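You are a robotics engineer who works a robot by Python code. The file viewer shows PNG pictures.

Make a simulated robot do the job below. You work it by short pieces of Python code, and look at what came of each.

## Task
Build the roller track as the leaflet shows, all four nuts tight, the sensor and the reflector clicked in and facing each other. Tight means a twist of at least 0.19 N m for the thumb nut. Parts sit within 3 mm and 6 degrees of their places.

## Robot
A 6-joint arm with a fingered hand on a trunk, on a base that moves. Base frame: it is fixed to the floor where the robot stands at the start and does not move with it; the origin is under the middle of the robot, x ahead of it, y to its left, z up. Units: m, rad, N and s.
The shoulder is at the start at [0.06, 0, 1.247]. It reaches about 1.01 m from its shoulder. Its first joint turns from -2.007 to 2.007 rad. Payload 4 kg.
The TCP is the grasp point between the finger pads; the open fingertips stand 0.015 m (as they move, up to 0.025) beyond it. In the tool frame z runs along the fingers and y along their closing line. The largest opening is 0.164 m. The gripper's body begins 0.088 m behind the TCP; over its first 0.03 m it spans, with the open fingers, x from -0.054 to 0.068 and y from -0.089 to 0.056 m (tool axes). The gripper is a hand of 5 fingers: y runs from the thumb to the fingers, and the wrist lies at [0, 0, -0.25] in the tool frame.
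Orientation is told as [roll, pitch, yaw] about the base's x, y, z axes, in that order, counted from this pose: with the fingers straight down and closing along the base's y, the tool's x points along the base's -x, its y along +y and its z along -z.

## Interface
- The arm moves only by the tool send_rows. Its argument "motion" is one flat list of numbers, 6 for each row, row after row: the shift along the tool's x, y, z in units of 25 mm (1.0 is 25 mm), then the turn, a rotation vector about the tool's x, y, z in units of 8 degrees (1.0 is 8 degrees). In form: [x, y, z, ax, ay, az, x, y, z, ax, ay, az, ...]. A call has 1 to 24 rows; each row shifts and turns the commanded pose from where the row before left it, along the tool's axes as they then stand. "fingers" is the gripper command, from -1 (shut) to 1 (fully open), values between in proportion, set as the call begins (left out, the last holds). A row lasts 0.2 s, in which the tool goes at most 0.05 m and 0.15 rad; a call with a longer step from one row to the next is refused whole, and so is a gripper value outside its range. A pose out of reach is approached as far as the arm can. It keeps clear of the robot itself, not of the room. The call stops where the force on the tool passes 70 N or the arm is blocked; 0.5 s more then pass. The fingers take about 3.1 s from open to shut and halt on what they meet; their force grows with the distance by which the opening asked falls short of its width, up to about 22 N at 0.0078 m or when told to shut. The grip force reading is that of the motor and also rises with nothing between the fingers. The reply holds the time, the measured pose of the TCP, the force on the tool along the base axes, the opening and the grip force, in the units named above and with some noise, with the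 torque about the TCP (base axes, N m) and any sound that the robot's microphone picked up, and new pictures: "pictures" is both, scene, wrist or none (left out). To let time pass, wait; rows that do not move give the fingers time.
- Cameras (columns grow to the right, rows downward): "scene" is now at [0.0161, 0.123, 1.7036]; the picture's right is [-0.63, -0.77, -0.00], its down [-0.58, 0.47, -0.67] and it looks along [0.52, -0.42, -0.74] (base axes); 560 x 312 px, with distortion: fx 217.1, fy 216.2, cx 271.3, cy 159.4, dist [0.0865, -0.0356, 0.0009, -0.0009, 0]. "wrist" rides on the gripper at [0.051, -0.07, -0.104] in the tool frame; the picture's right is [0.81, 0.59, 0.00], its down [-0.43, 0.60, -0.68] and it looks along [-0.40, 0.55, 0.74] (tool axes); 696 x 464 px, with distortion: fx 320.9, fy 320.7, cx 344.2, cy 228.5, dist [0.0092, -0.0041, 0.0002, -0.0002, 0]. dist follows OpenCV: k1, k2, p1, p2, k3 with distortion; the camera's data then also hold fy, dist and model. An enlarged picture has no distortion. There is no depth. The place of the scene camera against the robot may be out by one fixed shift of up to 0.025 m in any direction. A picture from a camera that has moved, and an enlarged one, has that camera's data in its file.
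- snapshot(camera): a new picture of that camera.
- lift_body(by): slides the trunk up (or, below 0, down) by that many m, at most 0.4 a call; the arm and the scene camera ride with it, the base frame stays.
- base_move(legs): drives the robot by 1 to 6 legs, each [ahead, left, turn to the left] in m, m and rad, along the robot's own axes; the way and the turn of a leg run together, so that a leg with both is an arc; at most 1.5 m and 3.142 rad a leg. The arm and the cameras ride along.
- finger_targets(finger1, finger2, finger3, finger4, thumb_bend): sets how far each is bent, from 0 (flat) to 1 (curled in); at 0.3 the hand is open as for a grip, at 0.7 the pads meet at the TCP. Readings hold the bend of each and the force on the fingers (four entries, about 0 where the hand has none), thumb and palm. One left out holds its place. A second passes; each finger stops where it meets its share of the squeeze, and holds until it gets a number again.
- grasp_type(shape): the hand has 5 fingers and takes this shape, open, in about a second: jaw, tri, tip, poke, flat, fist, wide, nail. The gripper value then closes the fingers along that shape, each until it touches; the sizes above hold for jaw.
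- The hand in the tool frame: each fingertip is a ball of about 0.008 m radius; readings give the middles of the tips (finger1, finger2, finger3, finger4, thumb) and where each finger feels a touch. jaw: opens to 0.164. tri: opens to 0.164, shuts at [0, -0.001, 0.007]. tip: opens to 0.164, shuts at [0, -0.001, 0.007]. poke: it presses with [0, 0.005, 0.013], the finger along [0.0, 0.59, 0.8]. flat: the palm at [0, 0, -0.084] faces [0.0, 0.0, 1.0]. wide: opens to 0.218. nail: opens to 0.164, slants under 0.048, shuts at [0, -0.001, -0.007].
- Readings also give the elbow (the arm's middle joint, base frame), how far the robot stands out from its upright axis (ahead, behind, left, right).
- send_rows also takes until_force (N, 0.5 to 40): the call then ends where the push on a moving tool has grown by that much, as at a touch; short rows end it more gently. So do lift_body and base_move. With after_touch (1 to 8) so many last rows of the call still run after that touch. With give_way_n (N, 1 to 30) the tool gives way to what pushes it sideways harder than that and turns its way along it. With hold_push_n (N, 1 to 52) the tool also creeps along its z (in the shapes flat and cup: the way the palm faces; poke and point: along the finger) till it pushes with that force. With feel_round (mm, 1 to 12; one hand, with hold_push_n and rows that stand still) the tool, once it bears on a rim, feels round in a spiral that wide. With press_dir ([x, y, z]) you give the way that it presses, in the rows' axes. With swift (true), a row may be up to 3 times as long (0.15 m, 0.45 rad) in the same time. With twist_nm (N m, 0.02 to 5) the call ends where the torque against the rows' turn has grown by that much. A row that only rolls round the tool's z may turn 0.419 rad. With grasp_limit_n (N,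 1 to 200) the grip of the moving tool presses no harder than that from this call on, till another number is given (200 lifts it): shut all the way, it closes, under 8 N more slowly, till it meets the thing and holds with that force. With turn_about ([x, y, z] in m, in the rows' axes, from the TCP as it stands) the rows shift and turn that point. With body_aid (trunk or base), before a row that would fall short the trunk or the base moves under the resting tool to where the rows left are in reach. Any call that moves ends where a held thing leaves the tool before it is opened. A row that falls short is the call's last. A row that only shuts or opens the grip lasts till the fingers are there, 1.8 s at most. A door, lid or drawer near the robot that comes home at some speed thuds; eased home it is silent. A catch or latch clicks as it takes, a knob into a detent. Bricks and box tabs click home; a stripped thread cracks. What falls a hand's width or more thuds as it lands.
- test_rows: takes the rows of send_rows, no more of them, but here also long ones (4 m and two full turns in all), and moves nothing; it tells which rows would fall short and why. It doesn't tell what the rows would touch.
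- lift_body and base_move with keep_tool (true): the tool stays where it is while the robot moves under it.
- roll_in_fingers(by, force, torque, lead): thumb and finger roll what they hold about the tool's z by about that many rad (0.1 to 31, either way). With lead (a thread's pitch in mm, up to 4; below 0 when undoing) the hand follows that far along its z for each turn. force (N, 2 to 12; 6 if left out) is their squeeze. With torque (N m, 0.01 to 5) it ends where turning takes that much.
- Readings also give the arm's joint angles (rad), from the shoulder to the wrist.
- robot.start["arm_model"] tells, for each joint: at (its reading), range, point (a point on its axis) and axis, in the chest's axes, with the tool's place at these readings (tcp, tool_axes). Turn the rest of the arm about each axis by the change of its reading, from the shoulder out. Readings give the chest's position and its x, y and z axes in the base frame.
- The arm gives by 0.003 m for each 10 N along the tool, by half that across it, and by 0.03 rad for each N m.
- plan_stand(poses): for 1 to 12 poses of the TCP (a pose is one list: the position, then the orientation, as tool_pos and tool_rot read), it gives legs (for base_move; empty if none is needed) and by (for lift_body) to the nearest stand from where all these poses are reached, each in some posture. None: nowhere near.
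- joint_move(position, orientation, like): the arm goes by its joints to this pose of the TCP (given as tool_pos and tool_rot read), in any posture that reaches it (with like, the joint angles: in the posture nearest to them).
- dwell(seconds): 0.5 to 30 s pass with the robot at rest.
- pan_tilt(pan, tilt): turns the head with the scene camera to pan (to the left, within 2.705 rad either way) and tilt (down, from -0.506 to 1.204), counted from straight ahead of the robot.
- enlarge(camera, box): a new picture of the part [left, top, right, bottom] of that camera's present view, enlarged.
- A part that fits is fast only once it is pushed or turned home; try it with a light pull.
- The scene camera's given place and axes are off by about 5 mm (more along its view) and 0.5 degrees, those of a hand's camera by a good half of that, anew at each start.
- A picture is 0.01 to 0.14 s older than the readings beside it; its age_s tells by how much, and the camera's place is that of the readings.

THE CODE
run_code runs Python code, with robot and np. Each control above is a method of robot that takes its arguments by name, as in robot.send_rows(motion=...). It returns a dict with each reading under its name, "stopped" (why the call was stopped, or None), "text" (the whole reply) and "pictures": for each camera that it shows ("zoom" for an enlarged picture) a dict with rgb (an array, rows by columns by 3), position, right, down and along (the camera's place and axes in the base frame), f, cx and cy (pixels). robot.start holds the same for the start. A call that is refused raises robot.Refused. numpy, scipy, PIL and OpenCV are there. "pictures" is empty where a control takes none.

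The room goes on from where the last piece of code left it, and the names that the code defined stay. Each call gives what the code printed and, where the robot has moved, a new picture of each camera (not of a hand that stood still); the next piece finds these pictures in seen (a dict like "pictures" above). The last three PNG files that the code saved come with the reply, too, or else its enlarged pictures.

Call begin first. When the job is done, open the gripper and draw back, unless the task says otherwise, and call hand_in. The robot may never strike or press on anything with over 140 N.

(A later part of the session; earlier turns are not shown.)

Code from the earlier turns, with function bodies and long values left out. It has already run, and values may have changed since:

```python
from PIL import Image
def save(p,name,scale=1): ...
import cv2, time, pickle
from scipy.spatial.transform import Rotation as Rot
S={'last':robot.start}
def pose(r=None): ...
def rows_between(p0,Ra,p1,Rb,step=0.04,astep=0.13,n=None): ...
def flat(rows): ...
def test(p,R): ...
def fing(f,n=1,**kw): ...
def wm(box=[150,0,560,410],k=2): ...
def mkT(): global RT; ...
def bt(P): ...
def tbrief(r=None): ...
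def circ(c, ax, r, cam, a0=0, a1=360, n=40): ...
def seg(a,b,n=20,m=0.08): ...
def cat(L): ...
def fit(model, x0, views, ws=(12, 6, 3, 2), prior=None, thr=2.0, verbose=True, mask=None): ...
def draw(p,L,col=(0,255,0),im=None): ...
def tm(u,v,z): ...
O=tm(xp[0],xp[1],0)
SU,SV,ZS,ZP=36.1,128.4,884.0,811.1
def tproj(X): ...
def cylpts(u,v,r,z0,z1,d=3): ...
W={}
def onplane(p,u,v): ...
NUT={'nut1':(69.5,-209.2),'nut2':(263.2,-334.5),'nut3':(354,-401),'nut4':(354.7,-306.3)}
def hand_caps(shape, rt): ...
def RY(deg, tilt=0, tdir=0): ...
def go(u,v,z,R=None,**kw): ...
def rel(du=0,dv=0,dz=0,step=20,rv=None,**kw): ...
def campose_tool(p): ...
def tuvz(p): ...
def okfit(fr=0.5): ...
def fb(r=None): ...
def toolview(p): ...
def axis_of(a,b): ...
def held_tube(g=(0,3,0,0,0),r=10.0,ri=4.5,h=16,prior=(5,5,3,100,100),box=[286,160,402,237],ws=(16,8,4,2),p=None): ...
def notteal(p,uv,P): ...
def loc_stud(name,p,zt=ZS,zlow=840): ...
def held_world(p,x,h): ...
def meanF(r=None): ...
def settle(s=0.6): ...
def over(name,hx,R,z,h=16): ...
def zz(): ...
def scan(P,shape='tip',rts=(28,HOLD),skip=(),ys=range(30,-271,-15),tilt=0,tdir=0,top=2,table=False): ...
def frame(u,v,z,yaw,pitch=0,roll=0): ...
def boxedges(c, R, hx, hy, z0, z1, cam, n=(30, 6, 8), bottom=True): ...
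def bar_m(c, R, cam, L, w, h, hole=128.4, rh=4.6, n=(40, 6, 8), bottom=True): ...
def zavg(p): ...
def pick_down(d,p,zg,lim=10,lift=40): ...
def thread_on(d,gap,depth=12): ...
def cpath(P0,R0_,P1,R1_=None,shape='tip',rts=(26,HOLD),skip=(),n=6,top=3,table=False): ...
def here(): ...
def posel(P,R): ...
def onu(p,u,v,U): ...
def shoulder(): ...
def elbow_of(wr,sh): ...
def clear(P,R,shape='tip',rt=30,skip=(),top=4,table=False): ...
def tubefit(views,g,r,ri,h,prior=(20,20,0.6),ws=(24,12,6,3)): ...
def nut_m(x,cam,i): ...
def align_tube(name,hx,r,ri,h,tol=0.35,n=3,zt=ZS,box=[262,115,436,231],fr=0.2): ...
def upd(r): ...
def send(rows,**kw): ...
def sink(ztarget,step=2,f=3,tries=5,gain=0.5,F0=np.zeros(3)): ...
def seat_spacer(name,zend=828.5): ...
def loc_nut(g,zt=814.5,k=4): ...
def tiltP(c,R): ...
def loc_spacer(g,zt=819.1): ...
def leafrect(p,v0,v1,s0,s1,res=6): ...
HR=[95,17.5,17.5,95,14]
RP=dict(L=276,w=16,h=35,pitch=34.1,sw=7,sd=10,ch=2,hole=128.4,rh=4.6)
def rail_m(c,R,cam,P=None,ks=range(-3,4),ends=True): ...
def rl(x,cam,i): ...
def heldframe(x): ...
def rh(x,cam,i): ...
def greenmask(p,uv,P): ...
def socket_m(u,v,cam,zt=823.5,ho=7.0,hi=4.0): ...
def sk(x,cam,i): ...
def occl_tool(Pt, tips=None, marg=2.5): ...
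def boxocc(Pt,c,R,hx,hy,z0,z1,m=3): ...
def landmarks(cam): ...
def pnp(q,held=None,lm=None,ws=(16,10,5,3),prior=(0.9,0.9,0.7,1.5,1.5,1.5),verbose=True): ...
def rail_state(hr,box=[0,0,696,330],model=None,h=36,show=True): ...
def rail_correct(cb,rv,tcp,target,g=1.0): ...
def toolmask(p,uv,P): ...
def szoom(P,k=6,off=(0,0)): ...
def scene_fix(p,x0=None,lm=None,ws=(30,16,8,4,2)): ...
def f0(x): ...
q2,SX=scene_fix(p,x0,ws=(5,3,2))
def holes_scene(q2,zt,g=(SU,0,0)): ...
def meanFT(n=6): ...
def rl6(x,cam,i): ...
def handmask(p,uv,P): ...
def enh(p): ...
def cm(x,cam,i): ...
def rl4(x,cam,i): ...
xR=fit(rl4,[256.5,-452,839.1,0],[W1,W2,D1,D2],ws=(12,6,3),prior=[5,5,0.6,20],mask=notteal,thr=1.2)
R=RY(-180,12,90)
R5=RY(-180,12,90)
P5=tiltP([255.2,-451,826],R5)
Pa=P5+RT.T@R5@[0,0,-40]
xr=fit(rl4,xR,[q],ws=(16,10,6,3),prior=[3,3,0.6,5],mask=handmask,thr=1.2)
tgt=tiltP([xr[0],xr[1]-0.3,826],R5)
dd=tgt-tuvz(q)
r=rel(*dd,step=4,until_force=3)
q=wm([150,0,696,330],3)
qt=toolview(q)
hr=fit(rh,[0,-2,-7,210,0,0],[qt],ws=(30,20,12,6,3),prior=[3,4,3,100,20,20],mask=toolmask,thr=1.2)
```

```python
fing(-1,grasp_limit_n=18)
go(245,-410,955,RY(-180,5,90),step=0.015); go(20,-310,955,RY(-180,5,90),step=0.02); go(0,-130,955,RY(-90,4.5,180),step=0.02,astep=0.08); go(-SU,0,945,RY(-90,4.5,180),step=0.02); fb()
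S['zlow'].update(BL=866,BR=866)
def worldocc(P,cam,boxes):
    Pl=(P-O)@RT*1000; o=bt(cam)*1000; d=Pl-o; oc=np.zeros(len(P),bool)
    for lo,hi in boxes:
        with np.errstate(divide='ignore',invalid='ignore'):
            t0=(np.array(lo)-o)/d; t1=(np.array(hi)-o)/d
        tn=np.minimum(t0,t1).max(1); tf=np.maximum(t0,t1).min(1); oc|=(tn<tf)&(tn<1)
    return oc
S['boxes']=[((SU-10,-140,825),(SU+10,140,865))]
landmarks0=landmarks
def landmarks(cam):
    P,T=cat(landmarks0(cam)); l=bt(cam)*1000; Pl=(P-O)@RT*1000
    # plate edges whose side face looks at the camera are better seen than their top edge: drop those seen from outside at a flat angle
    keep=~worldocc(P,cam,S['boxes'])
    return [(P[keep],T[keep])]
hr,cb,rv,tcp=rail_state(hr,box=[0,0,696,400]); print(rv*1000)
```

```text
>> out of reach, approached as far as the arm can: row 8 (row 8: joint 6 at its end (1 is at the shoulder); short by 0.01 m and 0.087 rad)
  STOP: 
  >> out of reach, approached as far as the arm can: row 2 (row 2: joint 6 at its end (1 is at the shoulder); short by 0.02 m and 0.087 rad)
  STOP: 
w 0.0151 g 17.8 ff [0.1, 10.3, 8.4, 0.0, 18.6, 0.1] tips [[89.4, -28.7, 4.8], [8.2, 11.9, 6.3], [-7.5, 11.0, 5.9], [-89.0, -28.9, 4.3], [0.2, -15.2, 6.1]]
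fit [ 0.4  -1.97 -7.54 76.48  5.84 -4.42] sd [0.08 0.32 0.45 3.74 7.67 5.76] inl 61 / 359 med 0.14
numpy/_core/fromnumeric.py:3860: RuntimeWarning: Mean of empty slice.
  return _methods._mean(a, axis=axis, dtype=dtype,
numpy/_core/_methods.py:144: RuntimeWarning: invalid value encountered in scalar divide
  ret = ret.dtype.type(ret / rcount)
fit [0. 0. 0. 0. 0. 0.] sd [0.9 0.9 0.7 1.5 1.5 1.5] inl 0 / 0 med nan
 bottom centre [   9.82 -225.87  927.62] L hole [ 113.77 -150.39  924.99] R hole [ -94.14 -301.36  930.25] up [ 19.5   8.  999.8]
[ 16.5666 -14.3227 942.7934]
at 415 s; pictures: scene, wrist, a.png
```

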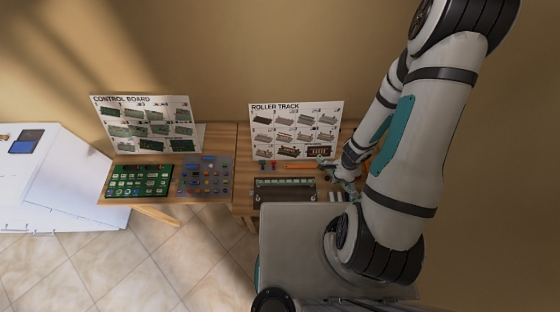

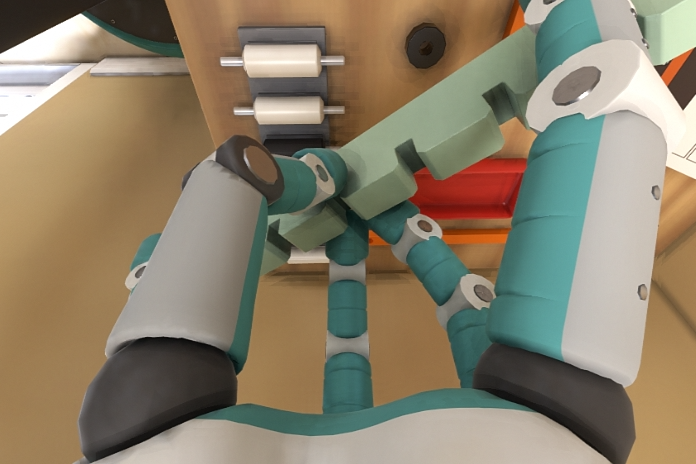

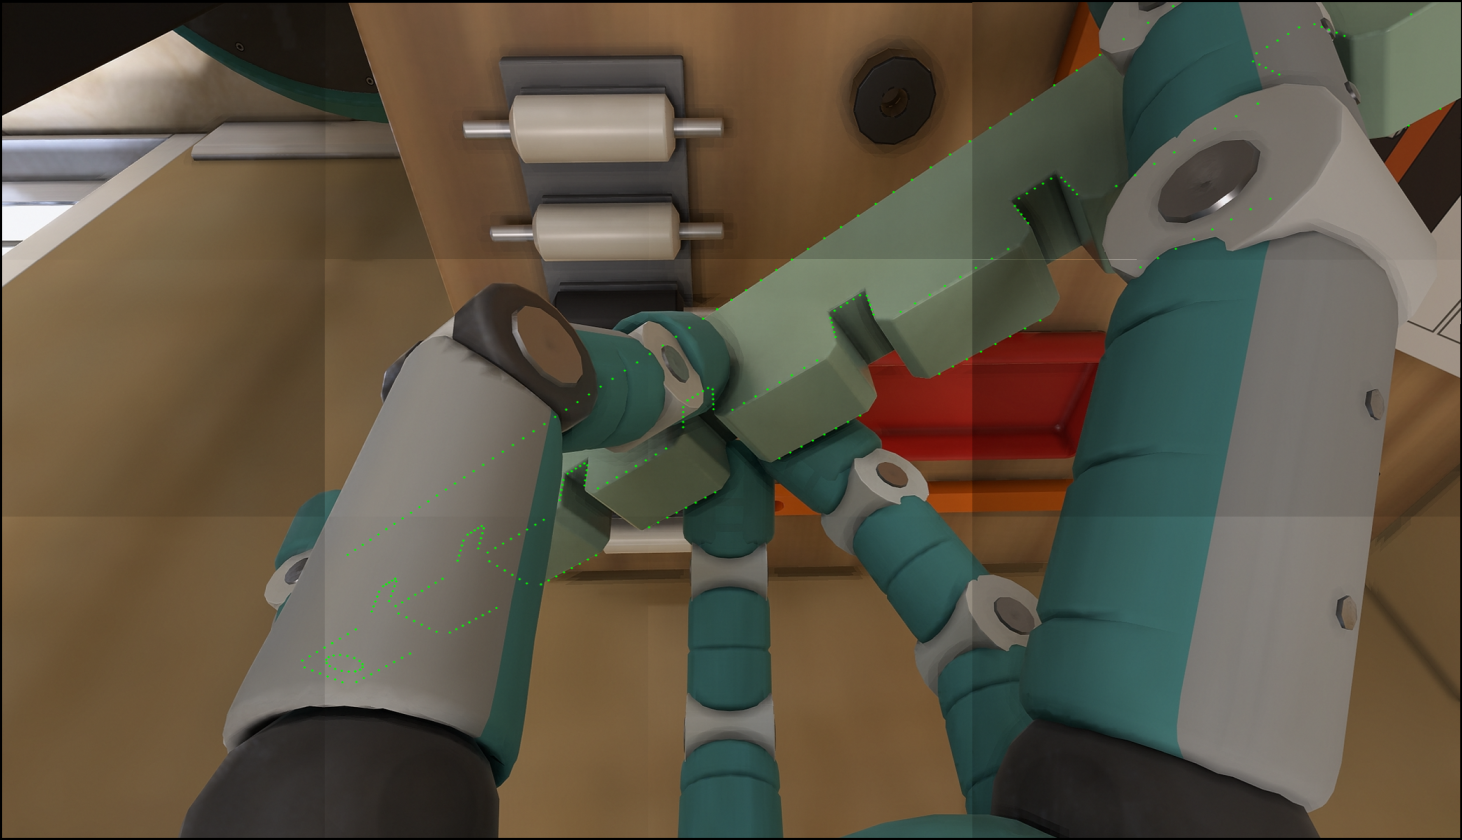

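```python
print(S['last']['text'])
for R in [RY(-90,4.5,180),RY(-270,4.5,0),RY(-90)]:
    print(test(tm(-SU,0,945),R).split('\n')[0])
```

```text
time_s: 414.8
tool_pos: [0.4605, -0.2878, 0.9568]
tool_rot: [0.072, -0.026, -2.69]
ft_force: [-0.4, -0.1, -0.8]
mean force: [0.28, 0.04, -1.06]
wrist_torque: [-0.03, -0.02, 0.02]
width: 0.0158
grip_force: 17.8
shape: tip
bend: [0.27, 0.68, 0.68, 0.27, 0.66]
finger forces: [0.0, 10.8, 8.8, 0.0, 19.4, 0.1]
fingertips: [[0.0894, -0.0287, 0.0048], [0.0082, 0.0119, 0.0063], [-0.0075, 0.011, 0.0059], [-0.089, -0.0289, 0.0043], [0.0002, -0.0152, 0.0061]]
touch: [-, [0.008, 0.0062, 0.0057], [-0.0081, 0.0061, 0.0052], -, [-0.0005, -0.0101, 0.0072]]
joint angles: [0.283, 0.77, 0.0, 2.395, -2.363, 0.093, 3.025]
elbow: [0.4331, -0.2545, 1.6122]
trunk travel left (down, up): [-0.914, 0.076]
robot x, y, heading: [0.1267, -0.1236, -0.178]
stands out: [0.425, 0.333, 0.308, 0.308]
chest position: [0.129, -0.1249, 1.3847]
chest axes: [[0.9848, -0.1738, -0.0013], [0.1738, 0.9848, -0.0004], [0.0013, 0.0002, 1.0]]
head pan, tilt: [0.0, 1.1]
would fall short: row 1, 2, 3, 4 (row 1: joint 6 at its end (1 is at the shoulder); short by 0.03 m and 0.122 rad; another posture of the arm reaches the last pose; with body_aid the robot looks for a place from which the rows are in reach)
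would fall short: row 2, 3, 4, 5 (row 2: joint 6 at its end (1 is at the shoulder); short by 0.03 m and 0.279 rad; another posture of the arm reaches the last pose; with body_aid the robot looks for a place from which the rows are in reach)
would fall short: row 1, 2, 3, 4 (row 1: joint 6 at its end (1 is at the shoulder); short by 0.02 m and 0.087 rad; another posture of the arm reaches the last pose; with body_aid the robot looks for a place from which the rows are in reach)
at 415 s; pictures: scene, wrist
```

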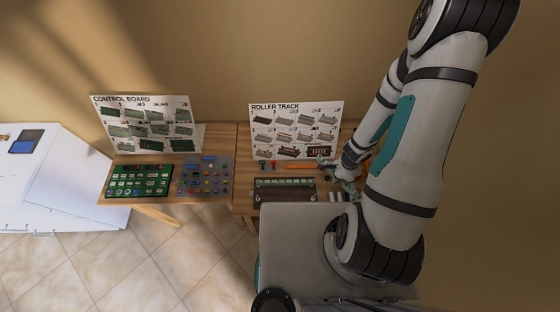

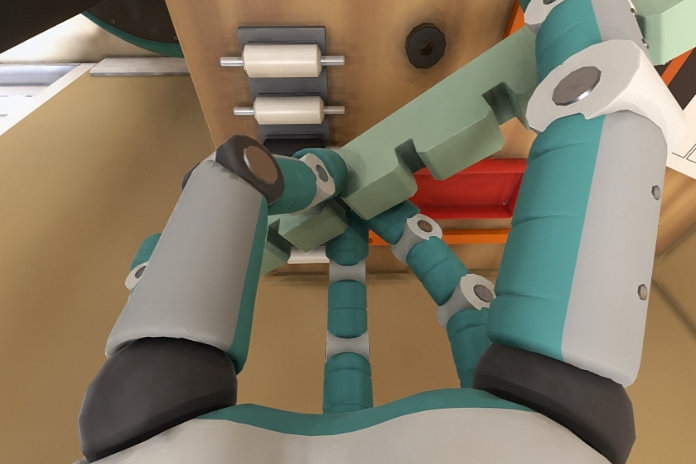

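```python
print(test(tm(80,-245,957),pose()[1]).split('\n')[0])
go(80,-245,957,pose()[1],step=0.008); print(S['last']['joint angles']); tbrief()
r=upd(robot.base_move(legs=[[-0.11,0,0]],keep_tool=True)); print(r['joint angles']); tbrief()
r=upd(robot.lift_body(by=-0.12,keep_tool=True)); print(r['joint angles']); tbrief(); fb(); print(shoulder())
print(test(tm(-SU,0,945),RY(-90,4.5,180)).split('\n')[0])
```

```text
every row is in reach
[0.279, 0.799, 0.0, 2.206, -0.599, 0.115, 1.26]
t 417.6 uvz [  79.9 -246.1  958.6] rot [0.072, -0.026, -2.69] F [0.2, -0.2, -1.5] T [-0.03, 0.0, 0.0] w 0.016 g 18.1
[0.216, 0.904, 0.0, 1.88, -0.209, 0.326, 0.925]
t 421.0 uvz [  81.5 -246.2  958.4] rot [0.072, -0.026, -2.69] F [0.1, 0.5, -1.6] T [0.02, 0.01, -0.04] w 0.0155 g 18.6
[0.218, 0.613, 0.0, 1.977, -0.136, 0.517, 0.843]
t 423.6 uvz [  81.2 -246.4  958.9] rot [0.072, -0.026, -2.69] F [0.2, 0.6, -1.3] T [0.02, -0.02, 0.01] w 0.0156 g 18.4
w 0.0156 g 18.4 ff [0.0, 10.1, 8.3, 0.1, 17.9, 0.1] tips [[89.4, -28.7, 4.8], [8.2, 11.9, 6.3], [-7.5, 11.0, 5.9], [-89.0, -28.9, 4.3], [0.2, -15.2, 6.1]]
[-391.2199 -123.2388 1266.398 ]
every row is in reach
at 424 s; pictures: scene, wrist
```

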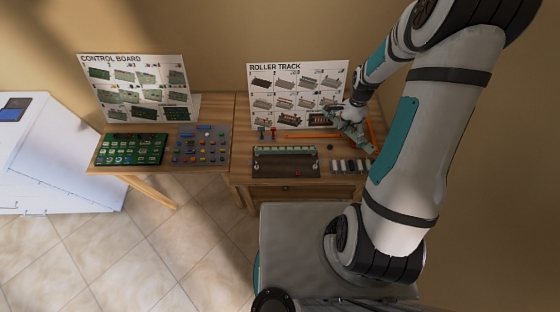

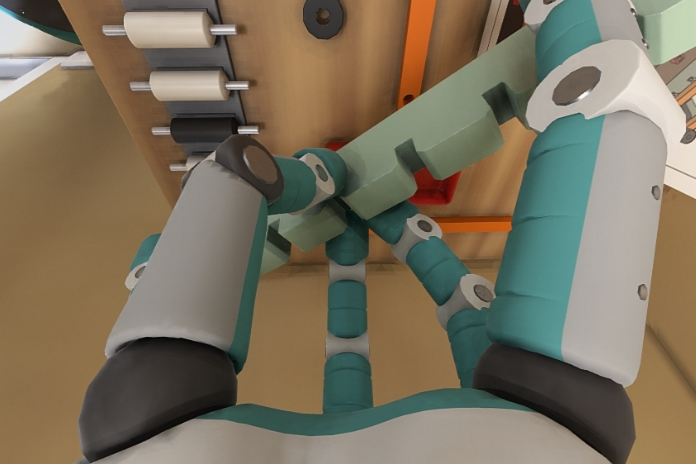

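```python
def send(rows,**kw):
    r=None
    for i in range(0,len(rows),24):
        r=upd(robot.send_rows(motion=flat(rows[i:i+24]),**kw))
        if 'out of reach' in r['text']: raise RuntimeError('out of reach')
        if r['stopped']:
            print('  STOP:',(r['stopped'] or '')[:60])
            if not any(k in kw for k in('until_force','twist_nm','hold_push_n')): raise RuntimeError(r['stopped'])
            break
    return r
go(20,-140,955,RY(-90,4.5,180),step=0.02,astep=0.08); go(-SU,0,945,RY(-90,4.5,180),step=0.02); fb(); print(S['last']['joint angles'])
hr,cb,rv,tcp=rail_state(hr,box=[0,0,696,400],show=False); print(rv*1000)
rail_correct(cb,rv,tcp,[-SU,0,891])
hr,cb,rv,tcp=rail_state(hr,box=[0,0,696,400]); print(rv*1000)
```

```text
w 0.0159 g 18.2 ff [0.1, 10.2, 8.0, 0.1, 17.7, 0.0] tips [[89.4, -28.7, 4.8], [8.2, 11.9, 6.3], [-7.5, 11.0, 5.9], [-89.0, -28.9, 4.3], [0.2, -15.2, 6.1]]
[-0.351, 0.459, 0.0, 2.351, -0.103, 0.258, 0.45]
fit [ 0.26 -2.1  -7.21 51.79 15.14  3.09] sd [0.09 0.33 0.49 3.65 8.24 6.02] inl 60 / 359 med 0.25
fit [-0.25 -0.26 -0.1  -0.12  0.07 -0.13] sd [0.36 0.46 0.63 1.37 1.4  1.3 ] inl 58 / 67 med 0.36
 bottom centre [-35.85   0.46 915.83] L hole [-35.2  128.94 917.88] R hole [ -36.5  -128.03  913.78] up [-24.4 -15.8 999.6]
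[-15.8839  24.4014   5.2496]
fit [ 0.26 -2.08 -7.09 48.02 12.79  1.52] sd [0.12 0.35 0.54 3.9  8.95 5.98] inl 63 / 359 med 0.28
fit [-0.45  0.95 -0.9   1.19  0.1  -0.77] sd [0.33 0.38 0.51 1.36 1.35 1.  ] inl 70 / 90 med 0.34
 bottom centre [-35.08   1.28 891.38] L hole [-35.72 129.78 891.54] R hole [ -34.45 -127.21  891.22] up [  -7.3   -1.3 1000. ]
[-1.27    7.326  -4.9433]
at 431 s; pictures: scene, wrist, a.png
```

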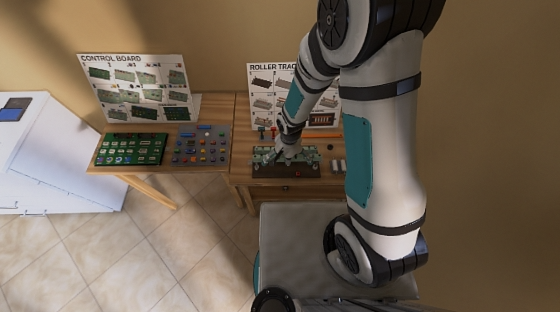

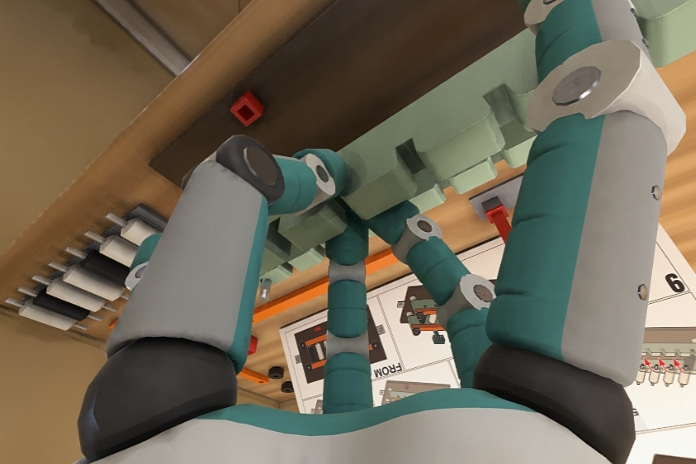

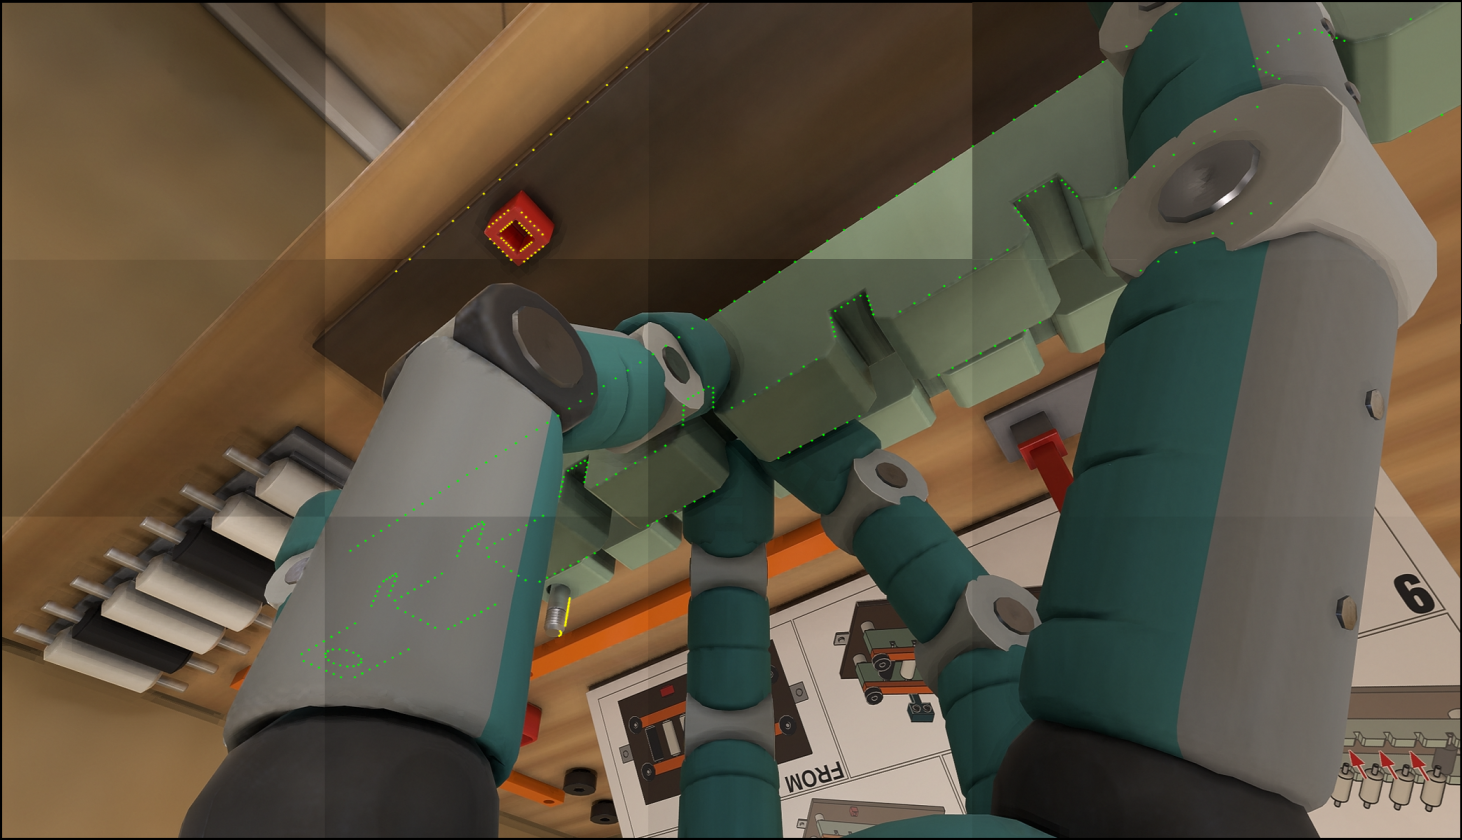

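```python
rail_correct(cb,rv*[1,1,0.6],tcp,[-SU,0.3,888.5])
hr,cb,rv,tcp=rail_state(hr,box=[0,0,696,400],show=False)
def scene_check(U,zt,x0=None):
    p=szoom([U+10,0,860])
    S['boxes'].append(((U-10,-140,zt-38),(U+10,140,zt+2)))
    try: q2,x=scene_fix(p,SX if x0 is None else x0,ws=(12,8,5,3,2))
    finally: S['boxes'].pop()
    xh,im=holes_scene(q2,zt,(U,0,0)); Image.fromarray(cv2.resize(im,None,fx=2.4,fy=2.4)).save('a.png')
    return xh,x
xh,SX=scene_check(-SU,cb[2]+36)
```

```text
fit [ 0.32 -2.29 -7.14 40.32 13.32  0.5 ] sd [0.08 0.32 0.46 3.87 8.17 5.87] inl 65 / 359 med 0.26
fit [ 0.66  0.36 -0.23  0.3  -0.24  0.47] sd [0.33 0.42 0.56 1.37 1.37 1.02] inl 77 / 95 med 0.57
 bottom centre [-36.68   0.61 889.89] L hole [-37.32 129.11 890.15] R hole [ -36.04 -127.89  889.63] up [  -7.    -2.1 1000. ]
fit [ -6.55   2.67  -6.44   6.27  -2.01 -10.05] sd [3.36 3.58 2.11 3.4  3.89 2.15] inl 299 / 379 med 0.21
fit [-37.36  -0.09   5.39] sd [0.4  0.4  3.13] inl 43 / 48 med 0.39
 scene: L hole u -38.05 R hole u -36.67 v -0.09
at 433 s; pictures: scene, wrist, a.png
```

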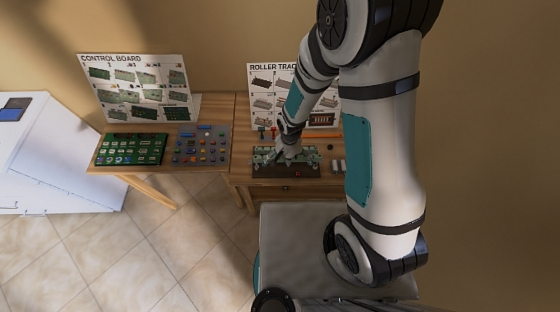

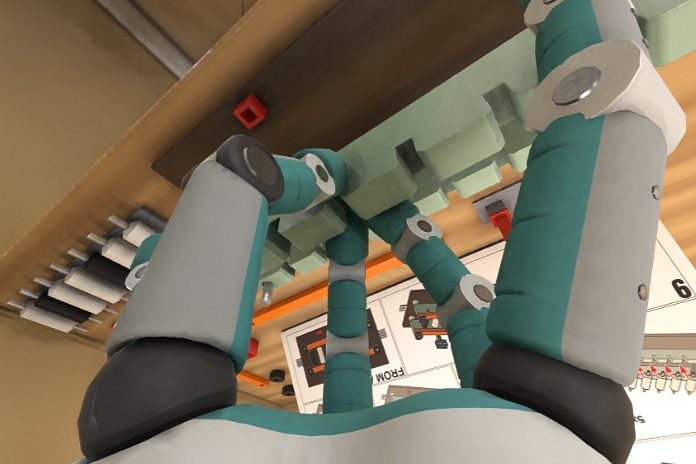

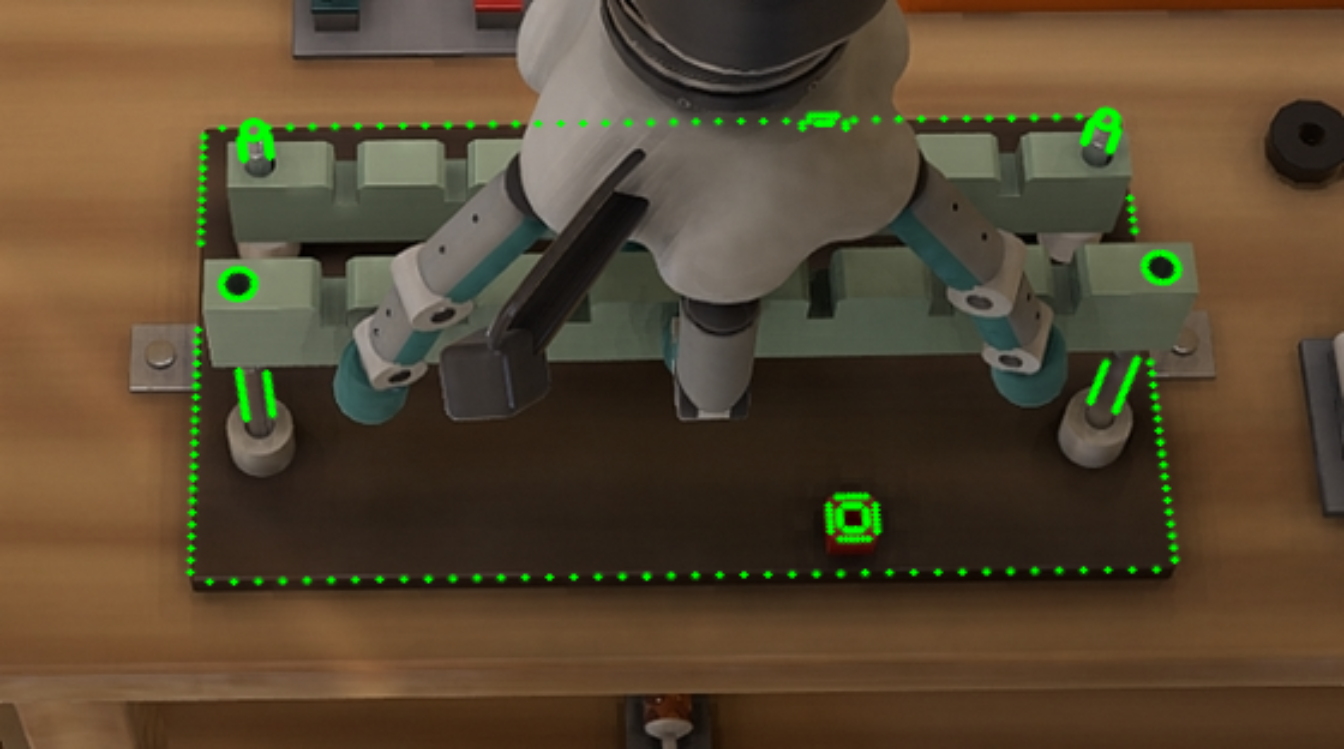

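```python
Fa,Ta=meanFT(4)
rel(0.8,-0.2,0,rv=[0,0,-0.002]); z0=zz()
r=rel(0,0,-14,step=1.5,until_force=2.5); F,T=meanFT(4); print(zz()-z0,F-Fa,T-Ta)
hr,cb,rv,tcp=rail_state(hr,box=[0,0,696,400],show=False)
p=szoom([-SU,0,870]); save(p,'a.png',2)
```

```text
STOP: stopped in row 6: the force on the tool changed by as much a
-5.0 [-0.3375  0.0148  1.215 ] [0.0074 0.0013 0.025 ]
fit [ 0.42 -2.28 -7.11 32.38  8.38 -0.9 ] sd [0.09 0.32 0.48 3.43 8.51 5.77] inl 63 / 359 med 0.25
fit [ 0.49  0.84 -0.36  0.62 -0.1   0.51] sd [0.3  0.28 0.35 1.35 1.28 0.91] inl 83 / 104 med 0.2
 bottom centre [-36.72  -1.65 883.95] L hole [-36.55 126.84 883.44] R hole [ -36.88 -130.15  884.46] up [-13.2   4.  999.9]
at 440 s; pictures: scene, wrist, a.png
```

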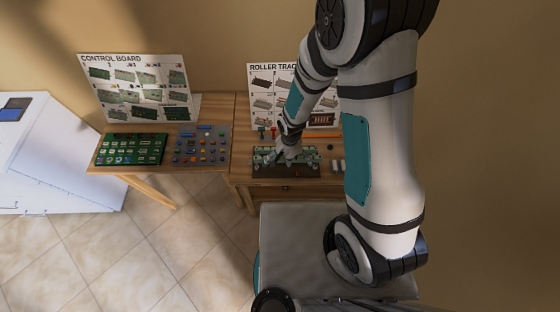

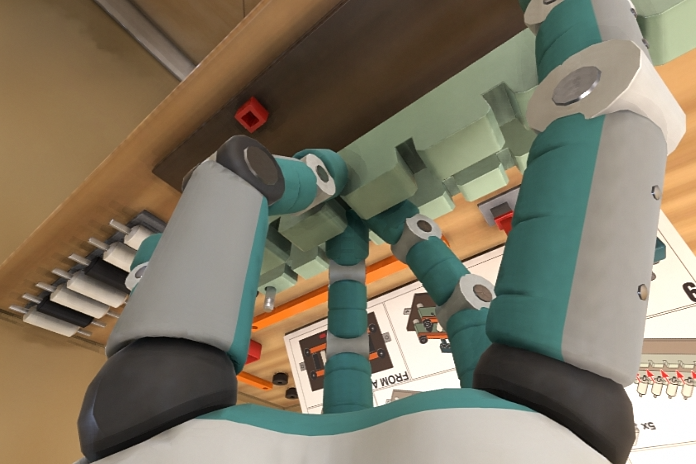

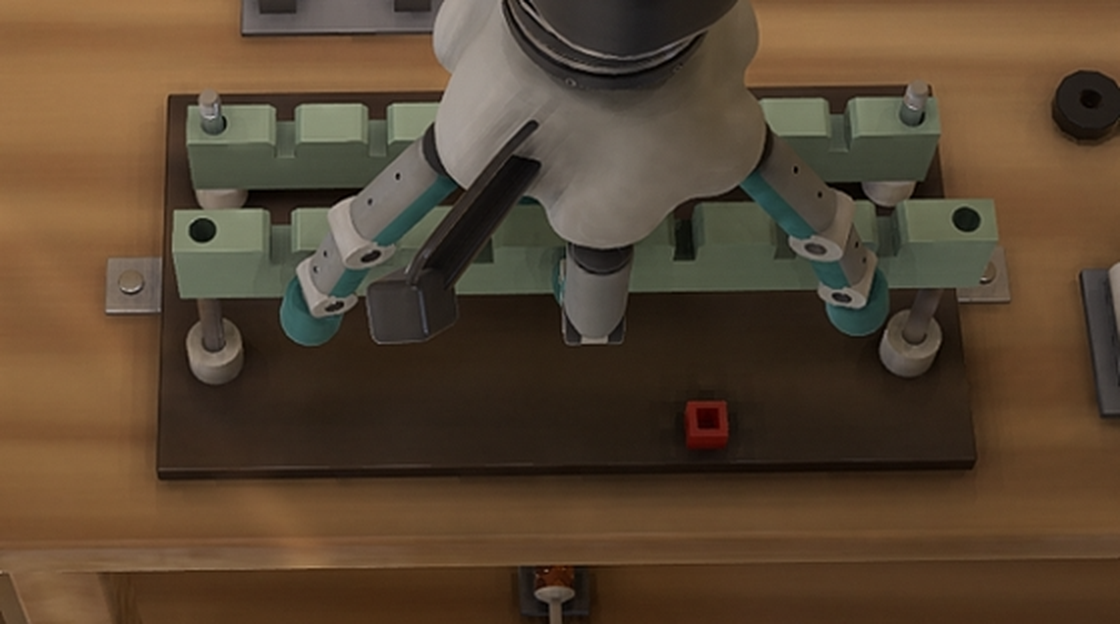

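```python
rel(0,0,1.2); rel(0.6,1.6,0)
hr,cb,rv,tcp=rail_state(hr,box=[0,0,696,400],show=False)
xh,SX=scene_check(-SU,cb[2]+36)
```

```text
fit [  0.71  -1.64  -7.4    0.77   8.14 -19.03] sd [ 0.14  0.52  0.64 13.7  14.48  6.86] inl 30 / 359 med 0.17
fit [ 0.73  0.66 -0.09  0.33 -0.41  0.3 ] sd [0.32 0.37 0.49 1.36 1.34 0.91] inl 83 / 98 med 0.21
 bottom centre [-34.17   0.56 885.13] L hole [-36.74 129.04 884.14] R hole [ -31.59 -127.91  886.12] up [-50.4   6.7 998.7]
fit [ -7.76   3.14  -7.11   5.77  -3.43 -10.12] sd [3.23 3.64 2.08 3.44 3.73 2.16] inl 290 / 370 med 0.23
fit [-37.89   0.9  -10.94] sd [0.44 0.41 3.43] inl 35 / 48 med 0.29
 scene: L hole u -36.48 R hole u -39.29 v 0.9
at 442 s; pictures: scene, wrist, a.png
```

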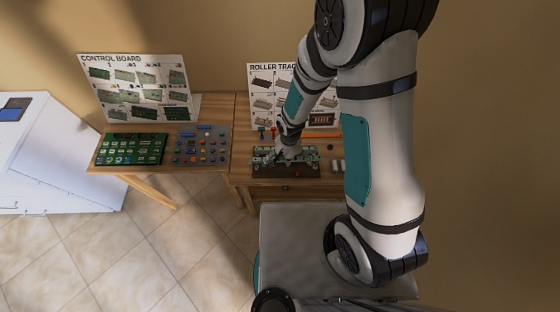

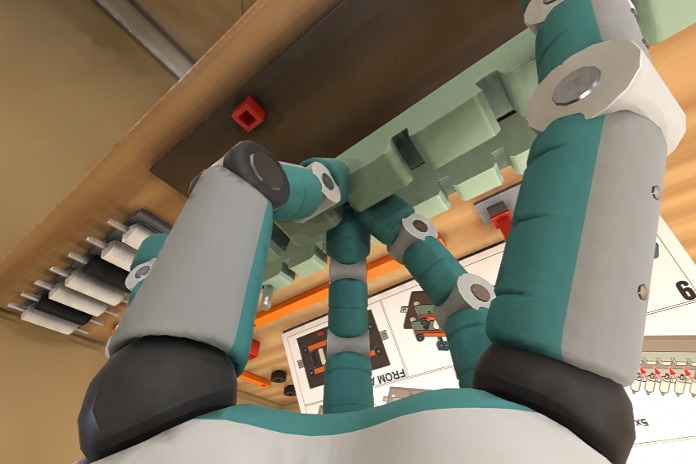

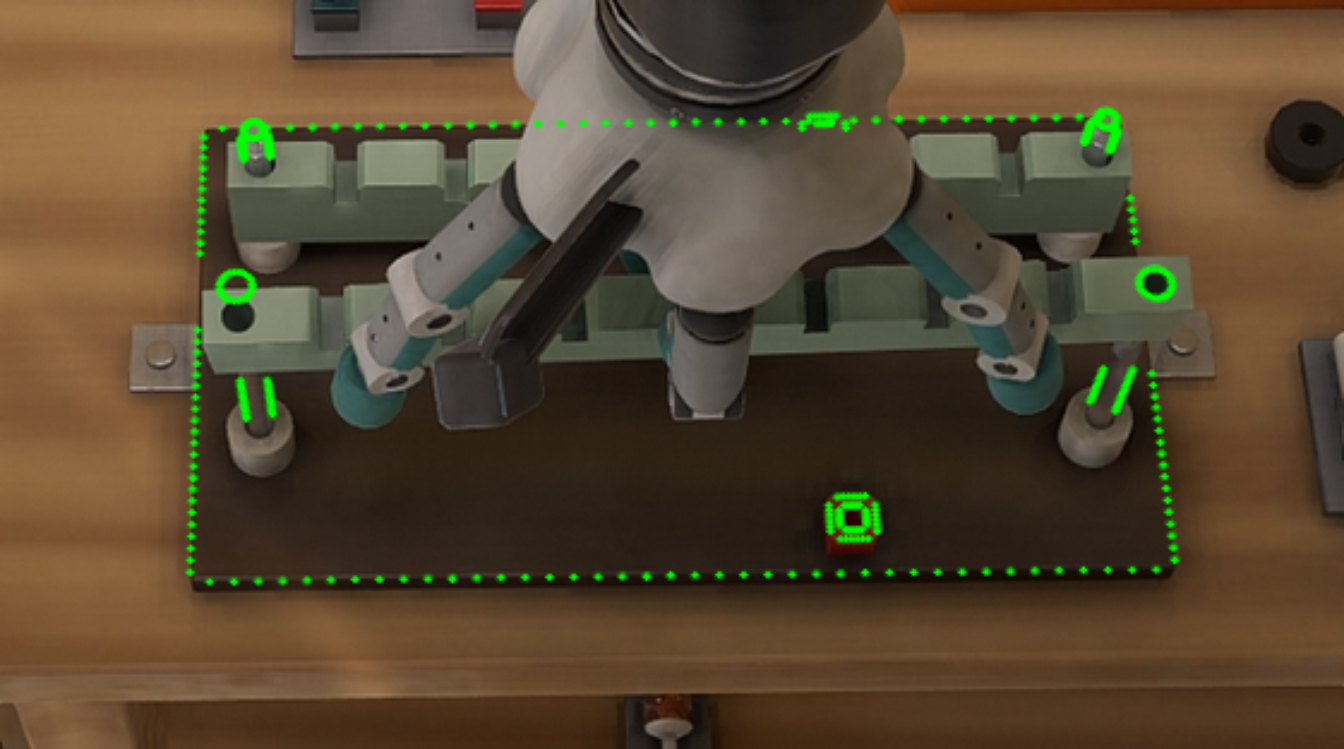

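```python
fb(); print(S['last'].get('touch'),meanF())
q=wm([150,0,696,330],3); qt=toolview(q)
best=None
for roll in(-100,-200,-300,-400):
    for y in(-4,-8):
        x=fit(rh,[0.5,y,-4,roll,0,-15],[qt],ws=(20,12,6,3),prior=[3,4,4,150,30,40],mask=toolmask,thr=1.2,verbose=False); print(np.round(x,1),S['fit']['inl'])
        if best is None or S['fit']['inl']>best[0]: best=(S['fit']['inl'],x)
hr=best[1]
Image.fromarray(draw(qt,rh(hr,qt['position'],0))).save('a.png')
```

```text
w 0.0143 g 18.1 ff [0.0, 8.4, 7.6, 0.0, 27.7, 0.1] tips [[89.4, -28.7, 4.8], [7.4, 9.2, 5.3], [-6.5, 9.1, 4.1], [-89.0, -28.9, 4.3], [0.1, -10.6, 3.6]]
[None, [0.0054, 0.0047, 0.0068], [-0.0048, 0.0051, 0.0069], None, [0.0005, -0.0108, 0.0083]] [-0.2965  0.3036 -0.99  ]
[   0.6   -6.8   -5.1 -180.5   -0.7  -16.1] 66
[   0.6   -6.8   -5.1 -180.6   -1.7  -15.6] 67
Traceback (most recent call last):
  File "code86", line 7, in <module>
    x=fit(rh,[0.5,y,-4,roll,0,-15],[qt],ws=(20,12,6,3),prior=[3,4,4,150,30,40],mask=toolmask,thr=1.2,verbose=False); print(np.round(x,1),S['fit']['inl'])
  File "code18", line 52, in fit
    r0=rs(x); J=np.stack([(rs(x+1e-3*np.eye(len(x))[k])-r0)/1e-3 for k in range(len(x))],1)
  File "code18", line 49, in rs
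    return np.concatenate([((proj(p,cat(model(x,p['position'],i))[0])-m[0])*m[1]).sum(1)[m[2]] for i,(p,m) in enumerate(zip(views,M))])
                             ~~~~~~~~~~~~~~~~~~~~~~~~~~~~~~~~~~~~~~~~^~~~~
ValueError: operands could not be broadcast together with shapes (353,2) (359,2)
at 442 s; pictures: 891_zoom.png, 892_zoom.png, 893_zoom.png
```

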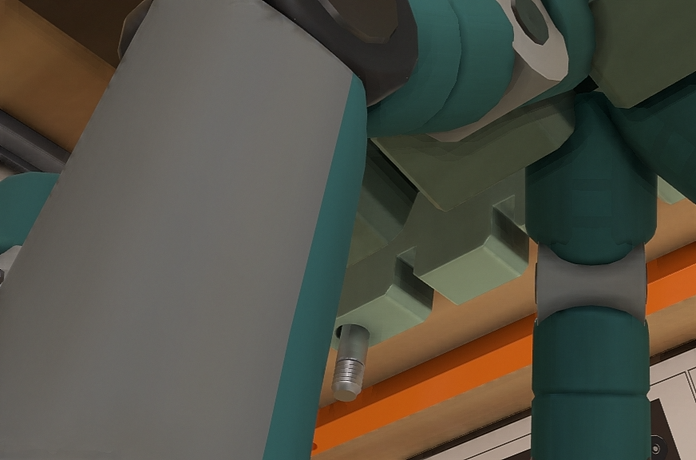

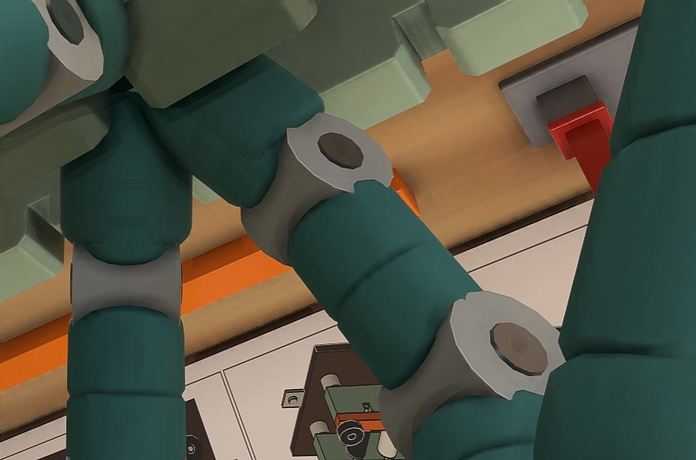

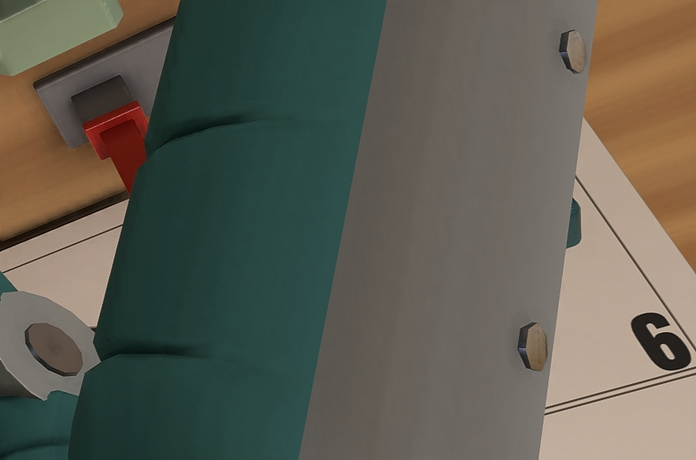

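```python
def rail_m(c,R,cam,P=None,ks=range(-3,4),ends=True):
    P=P or RP; f=lambda x,y,z: c+R@np.array([x,y,z])/1000
    l=R.T@(cam-c)*1000; s=1 if l[1]>0 else -1; hw=P['w']/2; L=[]
    xs=[-P['L']/2]+[k*P['pitch']+t*(P['sw']/2+P['ch']) for k in range(-3,4) for t in(-1,1)]+[P['L']/2]
    for a,b in zip(xs[::2],xs[1::2]):
        for t in(1,-1): L.append(seg(f(a,t*hw,0),f(b,t*hw,0),8,0.1))
    L.append(seg(f(-P['L']/2,s*hw,-P['h']),f(P['L']/2,s*hw,-P['h']),70,0.01))
    for k in ks:
        x=k*P['pitch']; a=P['sw']/2
        for t in(1,-1): L.append(seg(f(x+t*a,s*hw,-P['ch']),f(x+t*a,s*hw,-P['sd']),5,0.15))
        L.append(seg(f(x-a,s*hw,-P['sd']),f(x+a,s*hw,-P['sd']),5,0.15))
    if ends:
        for t in(1,-1):
            L.append(circ(f(t*P['hole'],0,0),R[:,2],P['rh']/1000,cam,n=16)); L.append(seg(f(t*P['L']/2,-hw,0),f(t*P['L']/2,hw,0),6,0.15))
    return L
hr=best[1]
rel(0,0,4,step=2)
hr,cb,rv,tcp=rail_state(hr,box=[0,0,696,400],show=False); fb()
settle(2.5)
hr,cb,rv,tcp=rail_state(hr,box=[0,0,696,400]); fb(); print(rv*1000)
```

```text
fit [   0.57   -6.84   -5.15 -182.54   -2.57   -6.57] sd [0.1  0.32 0.54 2.95 9.66 4.9 ] inl 69 / 347 med 0.23
fit [ 0.61  0.42 -0.39  0.48 -0.47  0.01] sd [0.32 0.39 0.51 1.37 1.34 0.91] inl 83 / 96 med 0.22
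 bottom centre [-32.58   0.32 888.22] L hole [-33.23 128.79 885.8 ] R hole [ -31.92 -128.16  890.64] up [-233.4   17.1  972.2]
w 0.0143 g 18.1 ff [0.0, 8.7, 7.7, 0.0, 27.0, 0.1] tips [[89.4, -28.7, 4.8], [5.7, 9.5, 5.3], [-6.5, 9.1, 4.1], [-89.0, -28.9, 4.3], [0.1, -10.6, 3.6]]
fit [   0.58   -6.87   -5.2  -182.3    -4.55   -5.48] sd [0.1  0.32 0.53 2.91 9.36 4.76] inl 67 / 347 med 0.21
fit [ 0.61  0.44 -0.37  0.48 -0.49 -0.  ] sd [0.32 0.39 0.52 1.37 1.34 0.91] inl 81 / 96 med 0.2
 bottom centre [-32.6    0.27 888.3 ] L hole [-33.08 128.75 885.65] R hole [ -32.13 -128.2   890.94] up [-233.3   19.2  972.2]
w 0.0143 g 18.1 ff [0.0, 8.6, 7.6, 0.0, 26.8, 0.0] tips [[89.4, -28.7, 4.8], [5.7, 9.5, 5.3], [-6.5, 9.1, 4.1], [-89.0, -28.9, 4.3], [0.1, -10.6, 3.6]]
[ 20.0889 235.3775  -6.1021]
at 447 s; pictures: scene, wrist, a.png
```

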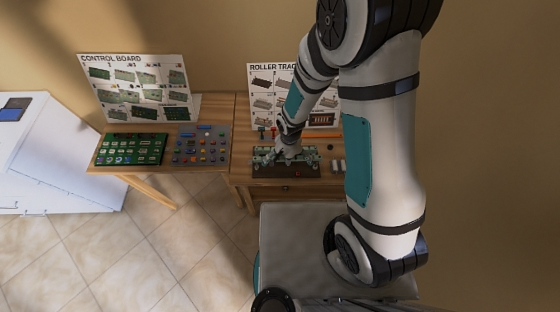

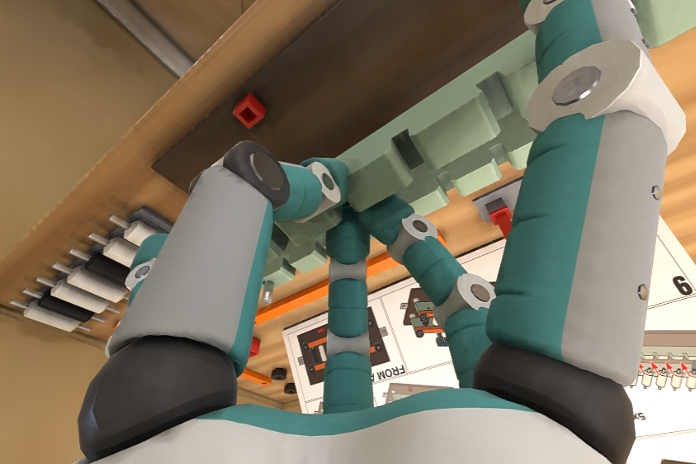

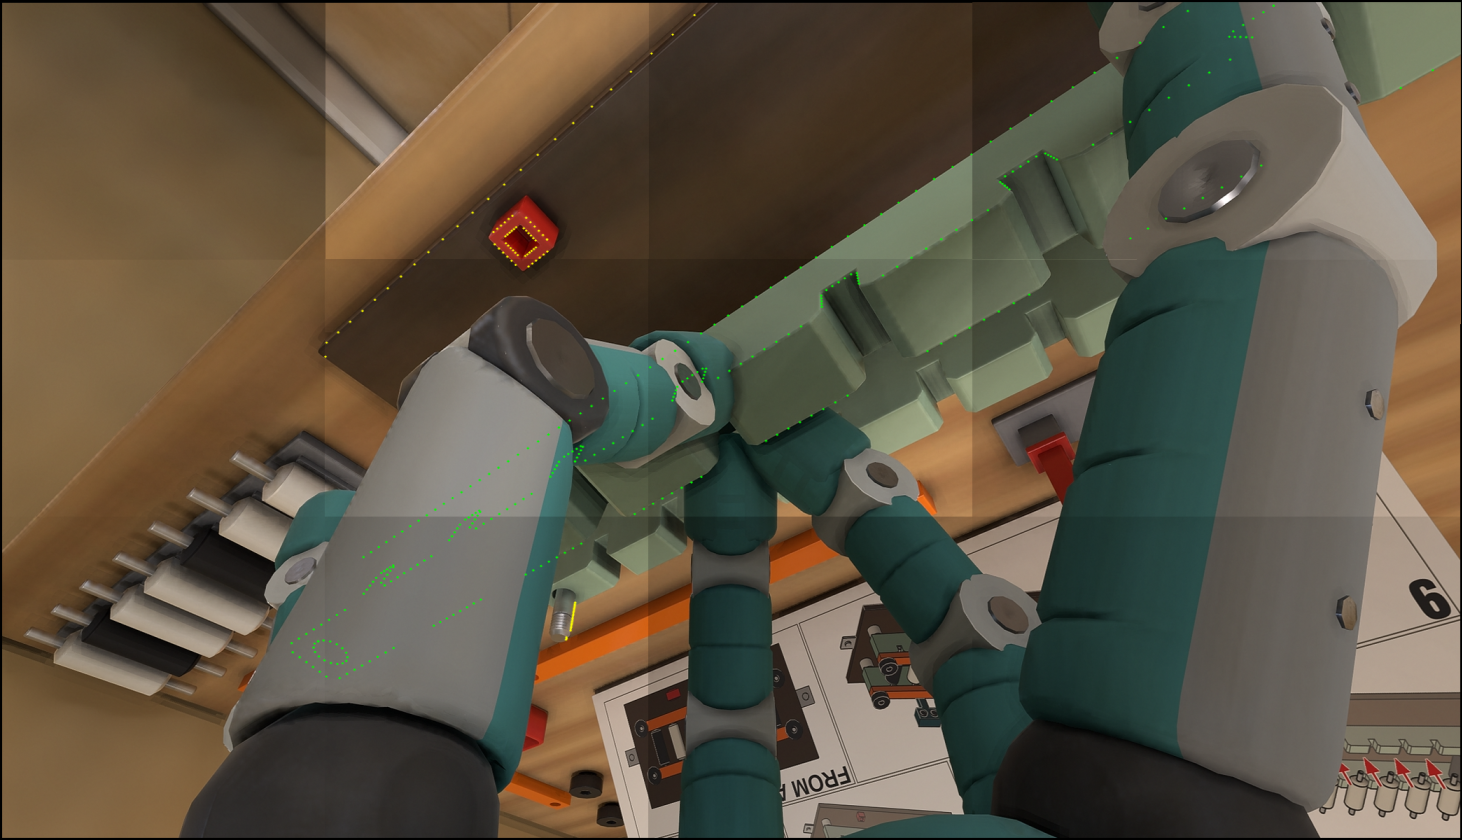

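```python
rel(0,0,4,step=2); cb=cb+[0,0,4]; tcp=tcp+[0,0,4]
moved=tcp+Rot.from_rotvec(rv).apply(cb-tcp); d=np.array([-SU,0,891])-moved
t,R=pose(); send(rows_between(t,R,t+RT@d/1000,Rot.from_rotvec(RT@rv).as_matrix()@R,n=8))
hr,cb,rv,tcp=rail_state(hr,box=[0,0,696,400],show=False); print(rv*1000); fb()
xh,SX=scene_check(-SU,cb[2]+36)
```

```text
fit [   0.52   -6.98   -5.24 -186.05   -1.42   -5.57] sd [0.08 0.3  0.49 2.74 9.12 4.54] inl 73 / 347 med 0.11
fit [-0.69  0.59 -0.07  0.31  0.26 -0.84] sd [0.33 0.33 0.4  1.36 1.29 0.93] inl 90 / 95 med 0.29
 bottom centre [-36.76   0.53 890.27] L hole [-36.54 129.02 891.04] R hole [ -36.97 -127.97  889.5 ] up [  -0.1   -6.  1000. ]
[-5.9771  0.0657  1.6601]
w 0.0143 g 18.3 ff [0.0, 8.7, 7.9, 0.0, 25.3, 0.0] tips [[89.4, -28.7, 4.8], [5.7, 9.5, 5.3], [-6.5, 9.1, 4.1], [-89.0, -28.9, 4.3], [0.1, -10.6, 3.6]]
fit [ -8.29   2.98  -7.27   5.96  -4.07 -10.12] sd [3.37 3.57 2.12 3.39 3.91 2.16] inl 298 / 381 med 0.25
fit [-37.03   0.38  -5.93] sd [0.39 0.36 3.04] inl 48 / 48 med 0.35
 scene: L hole u -36.27 R hole u -37.79 v 0.38
at 451 s; pictures: scene, wrist, a.png
```

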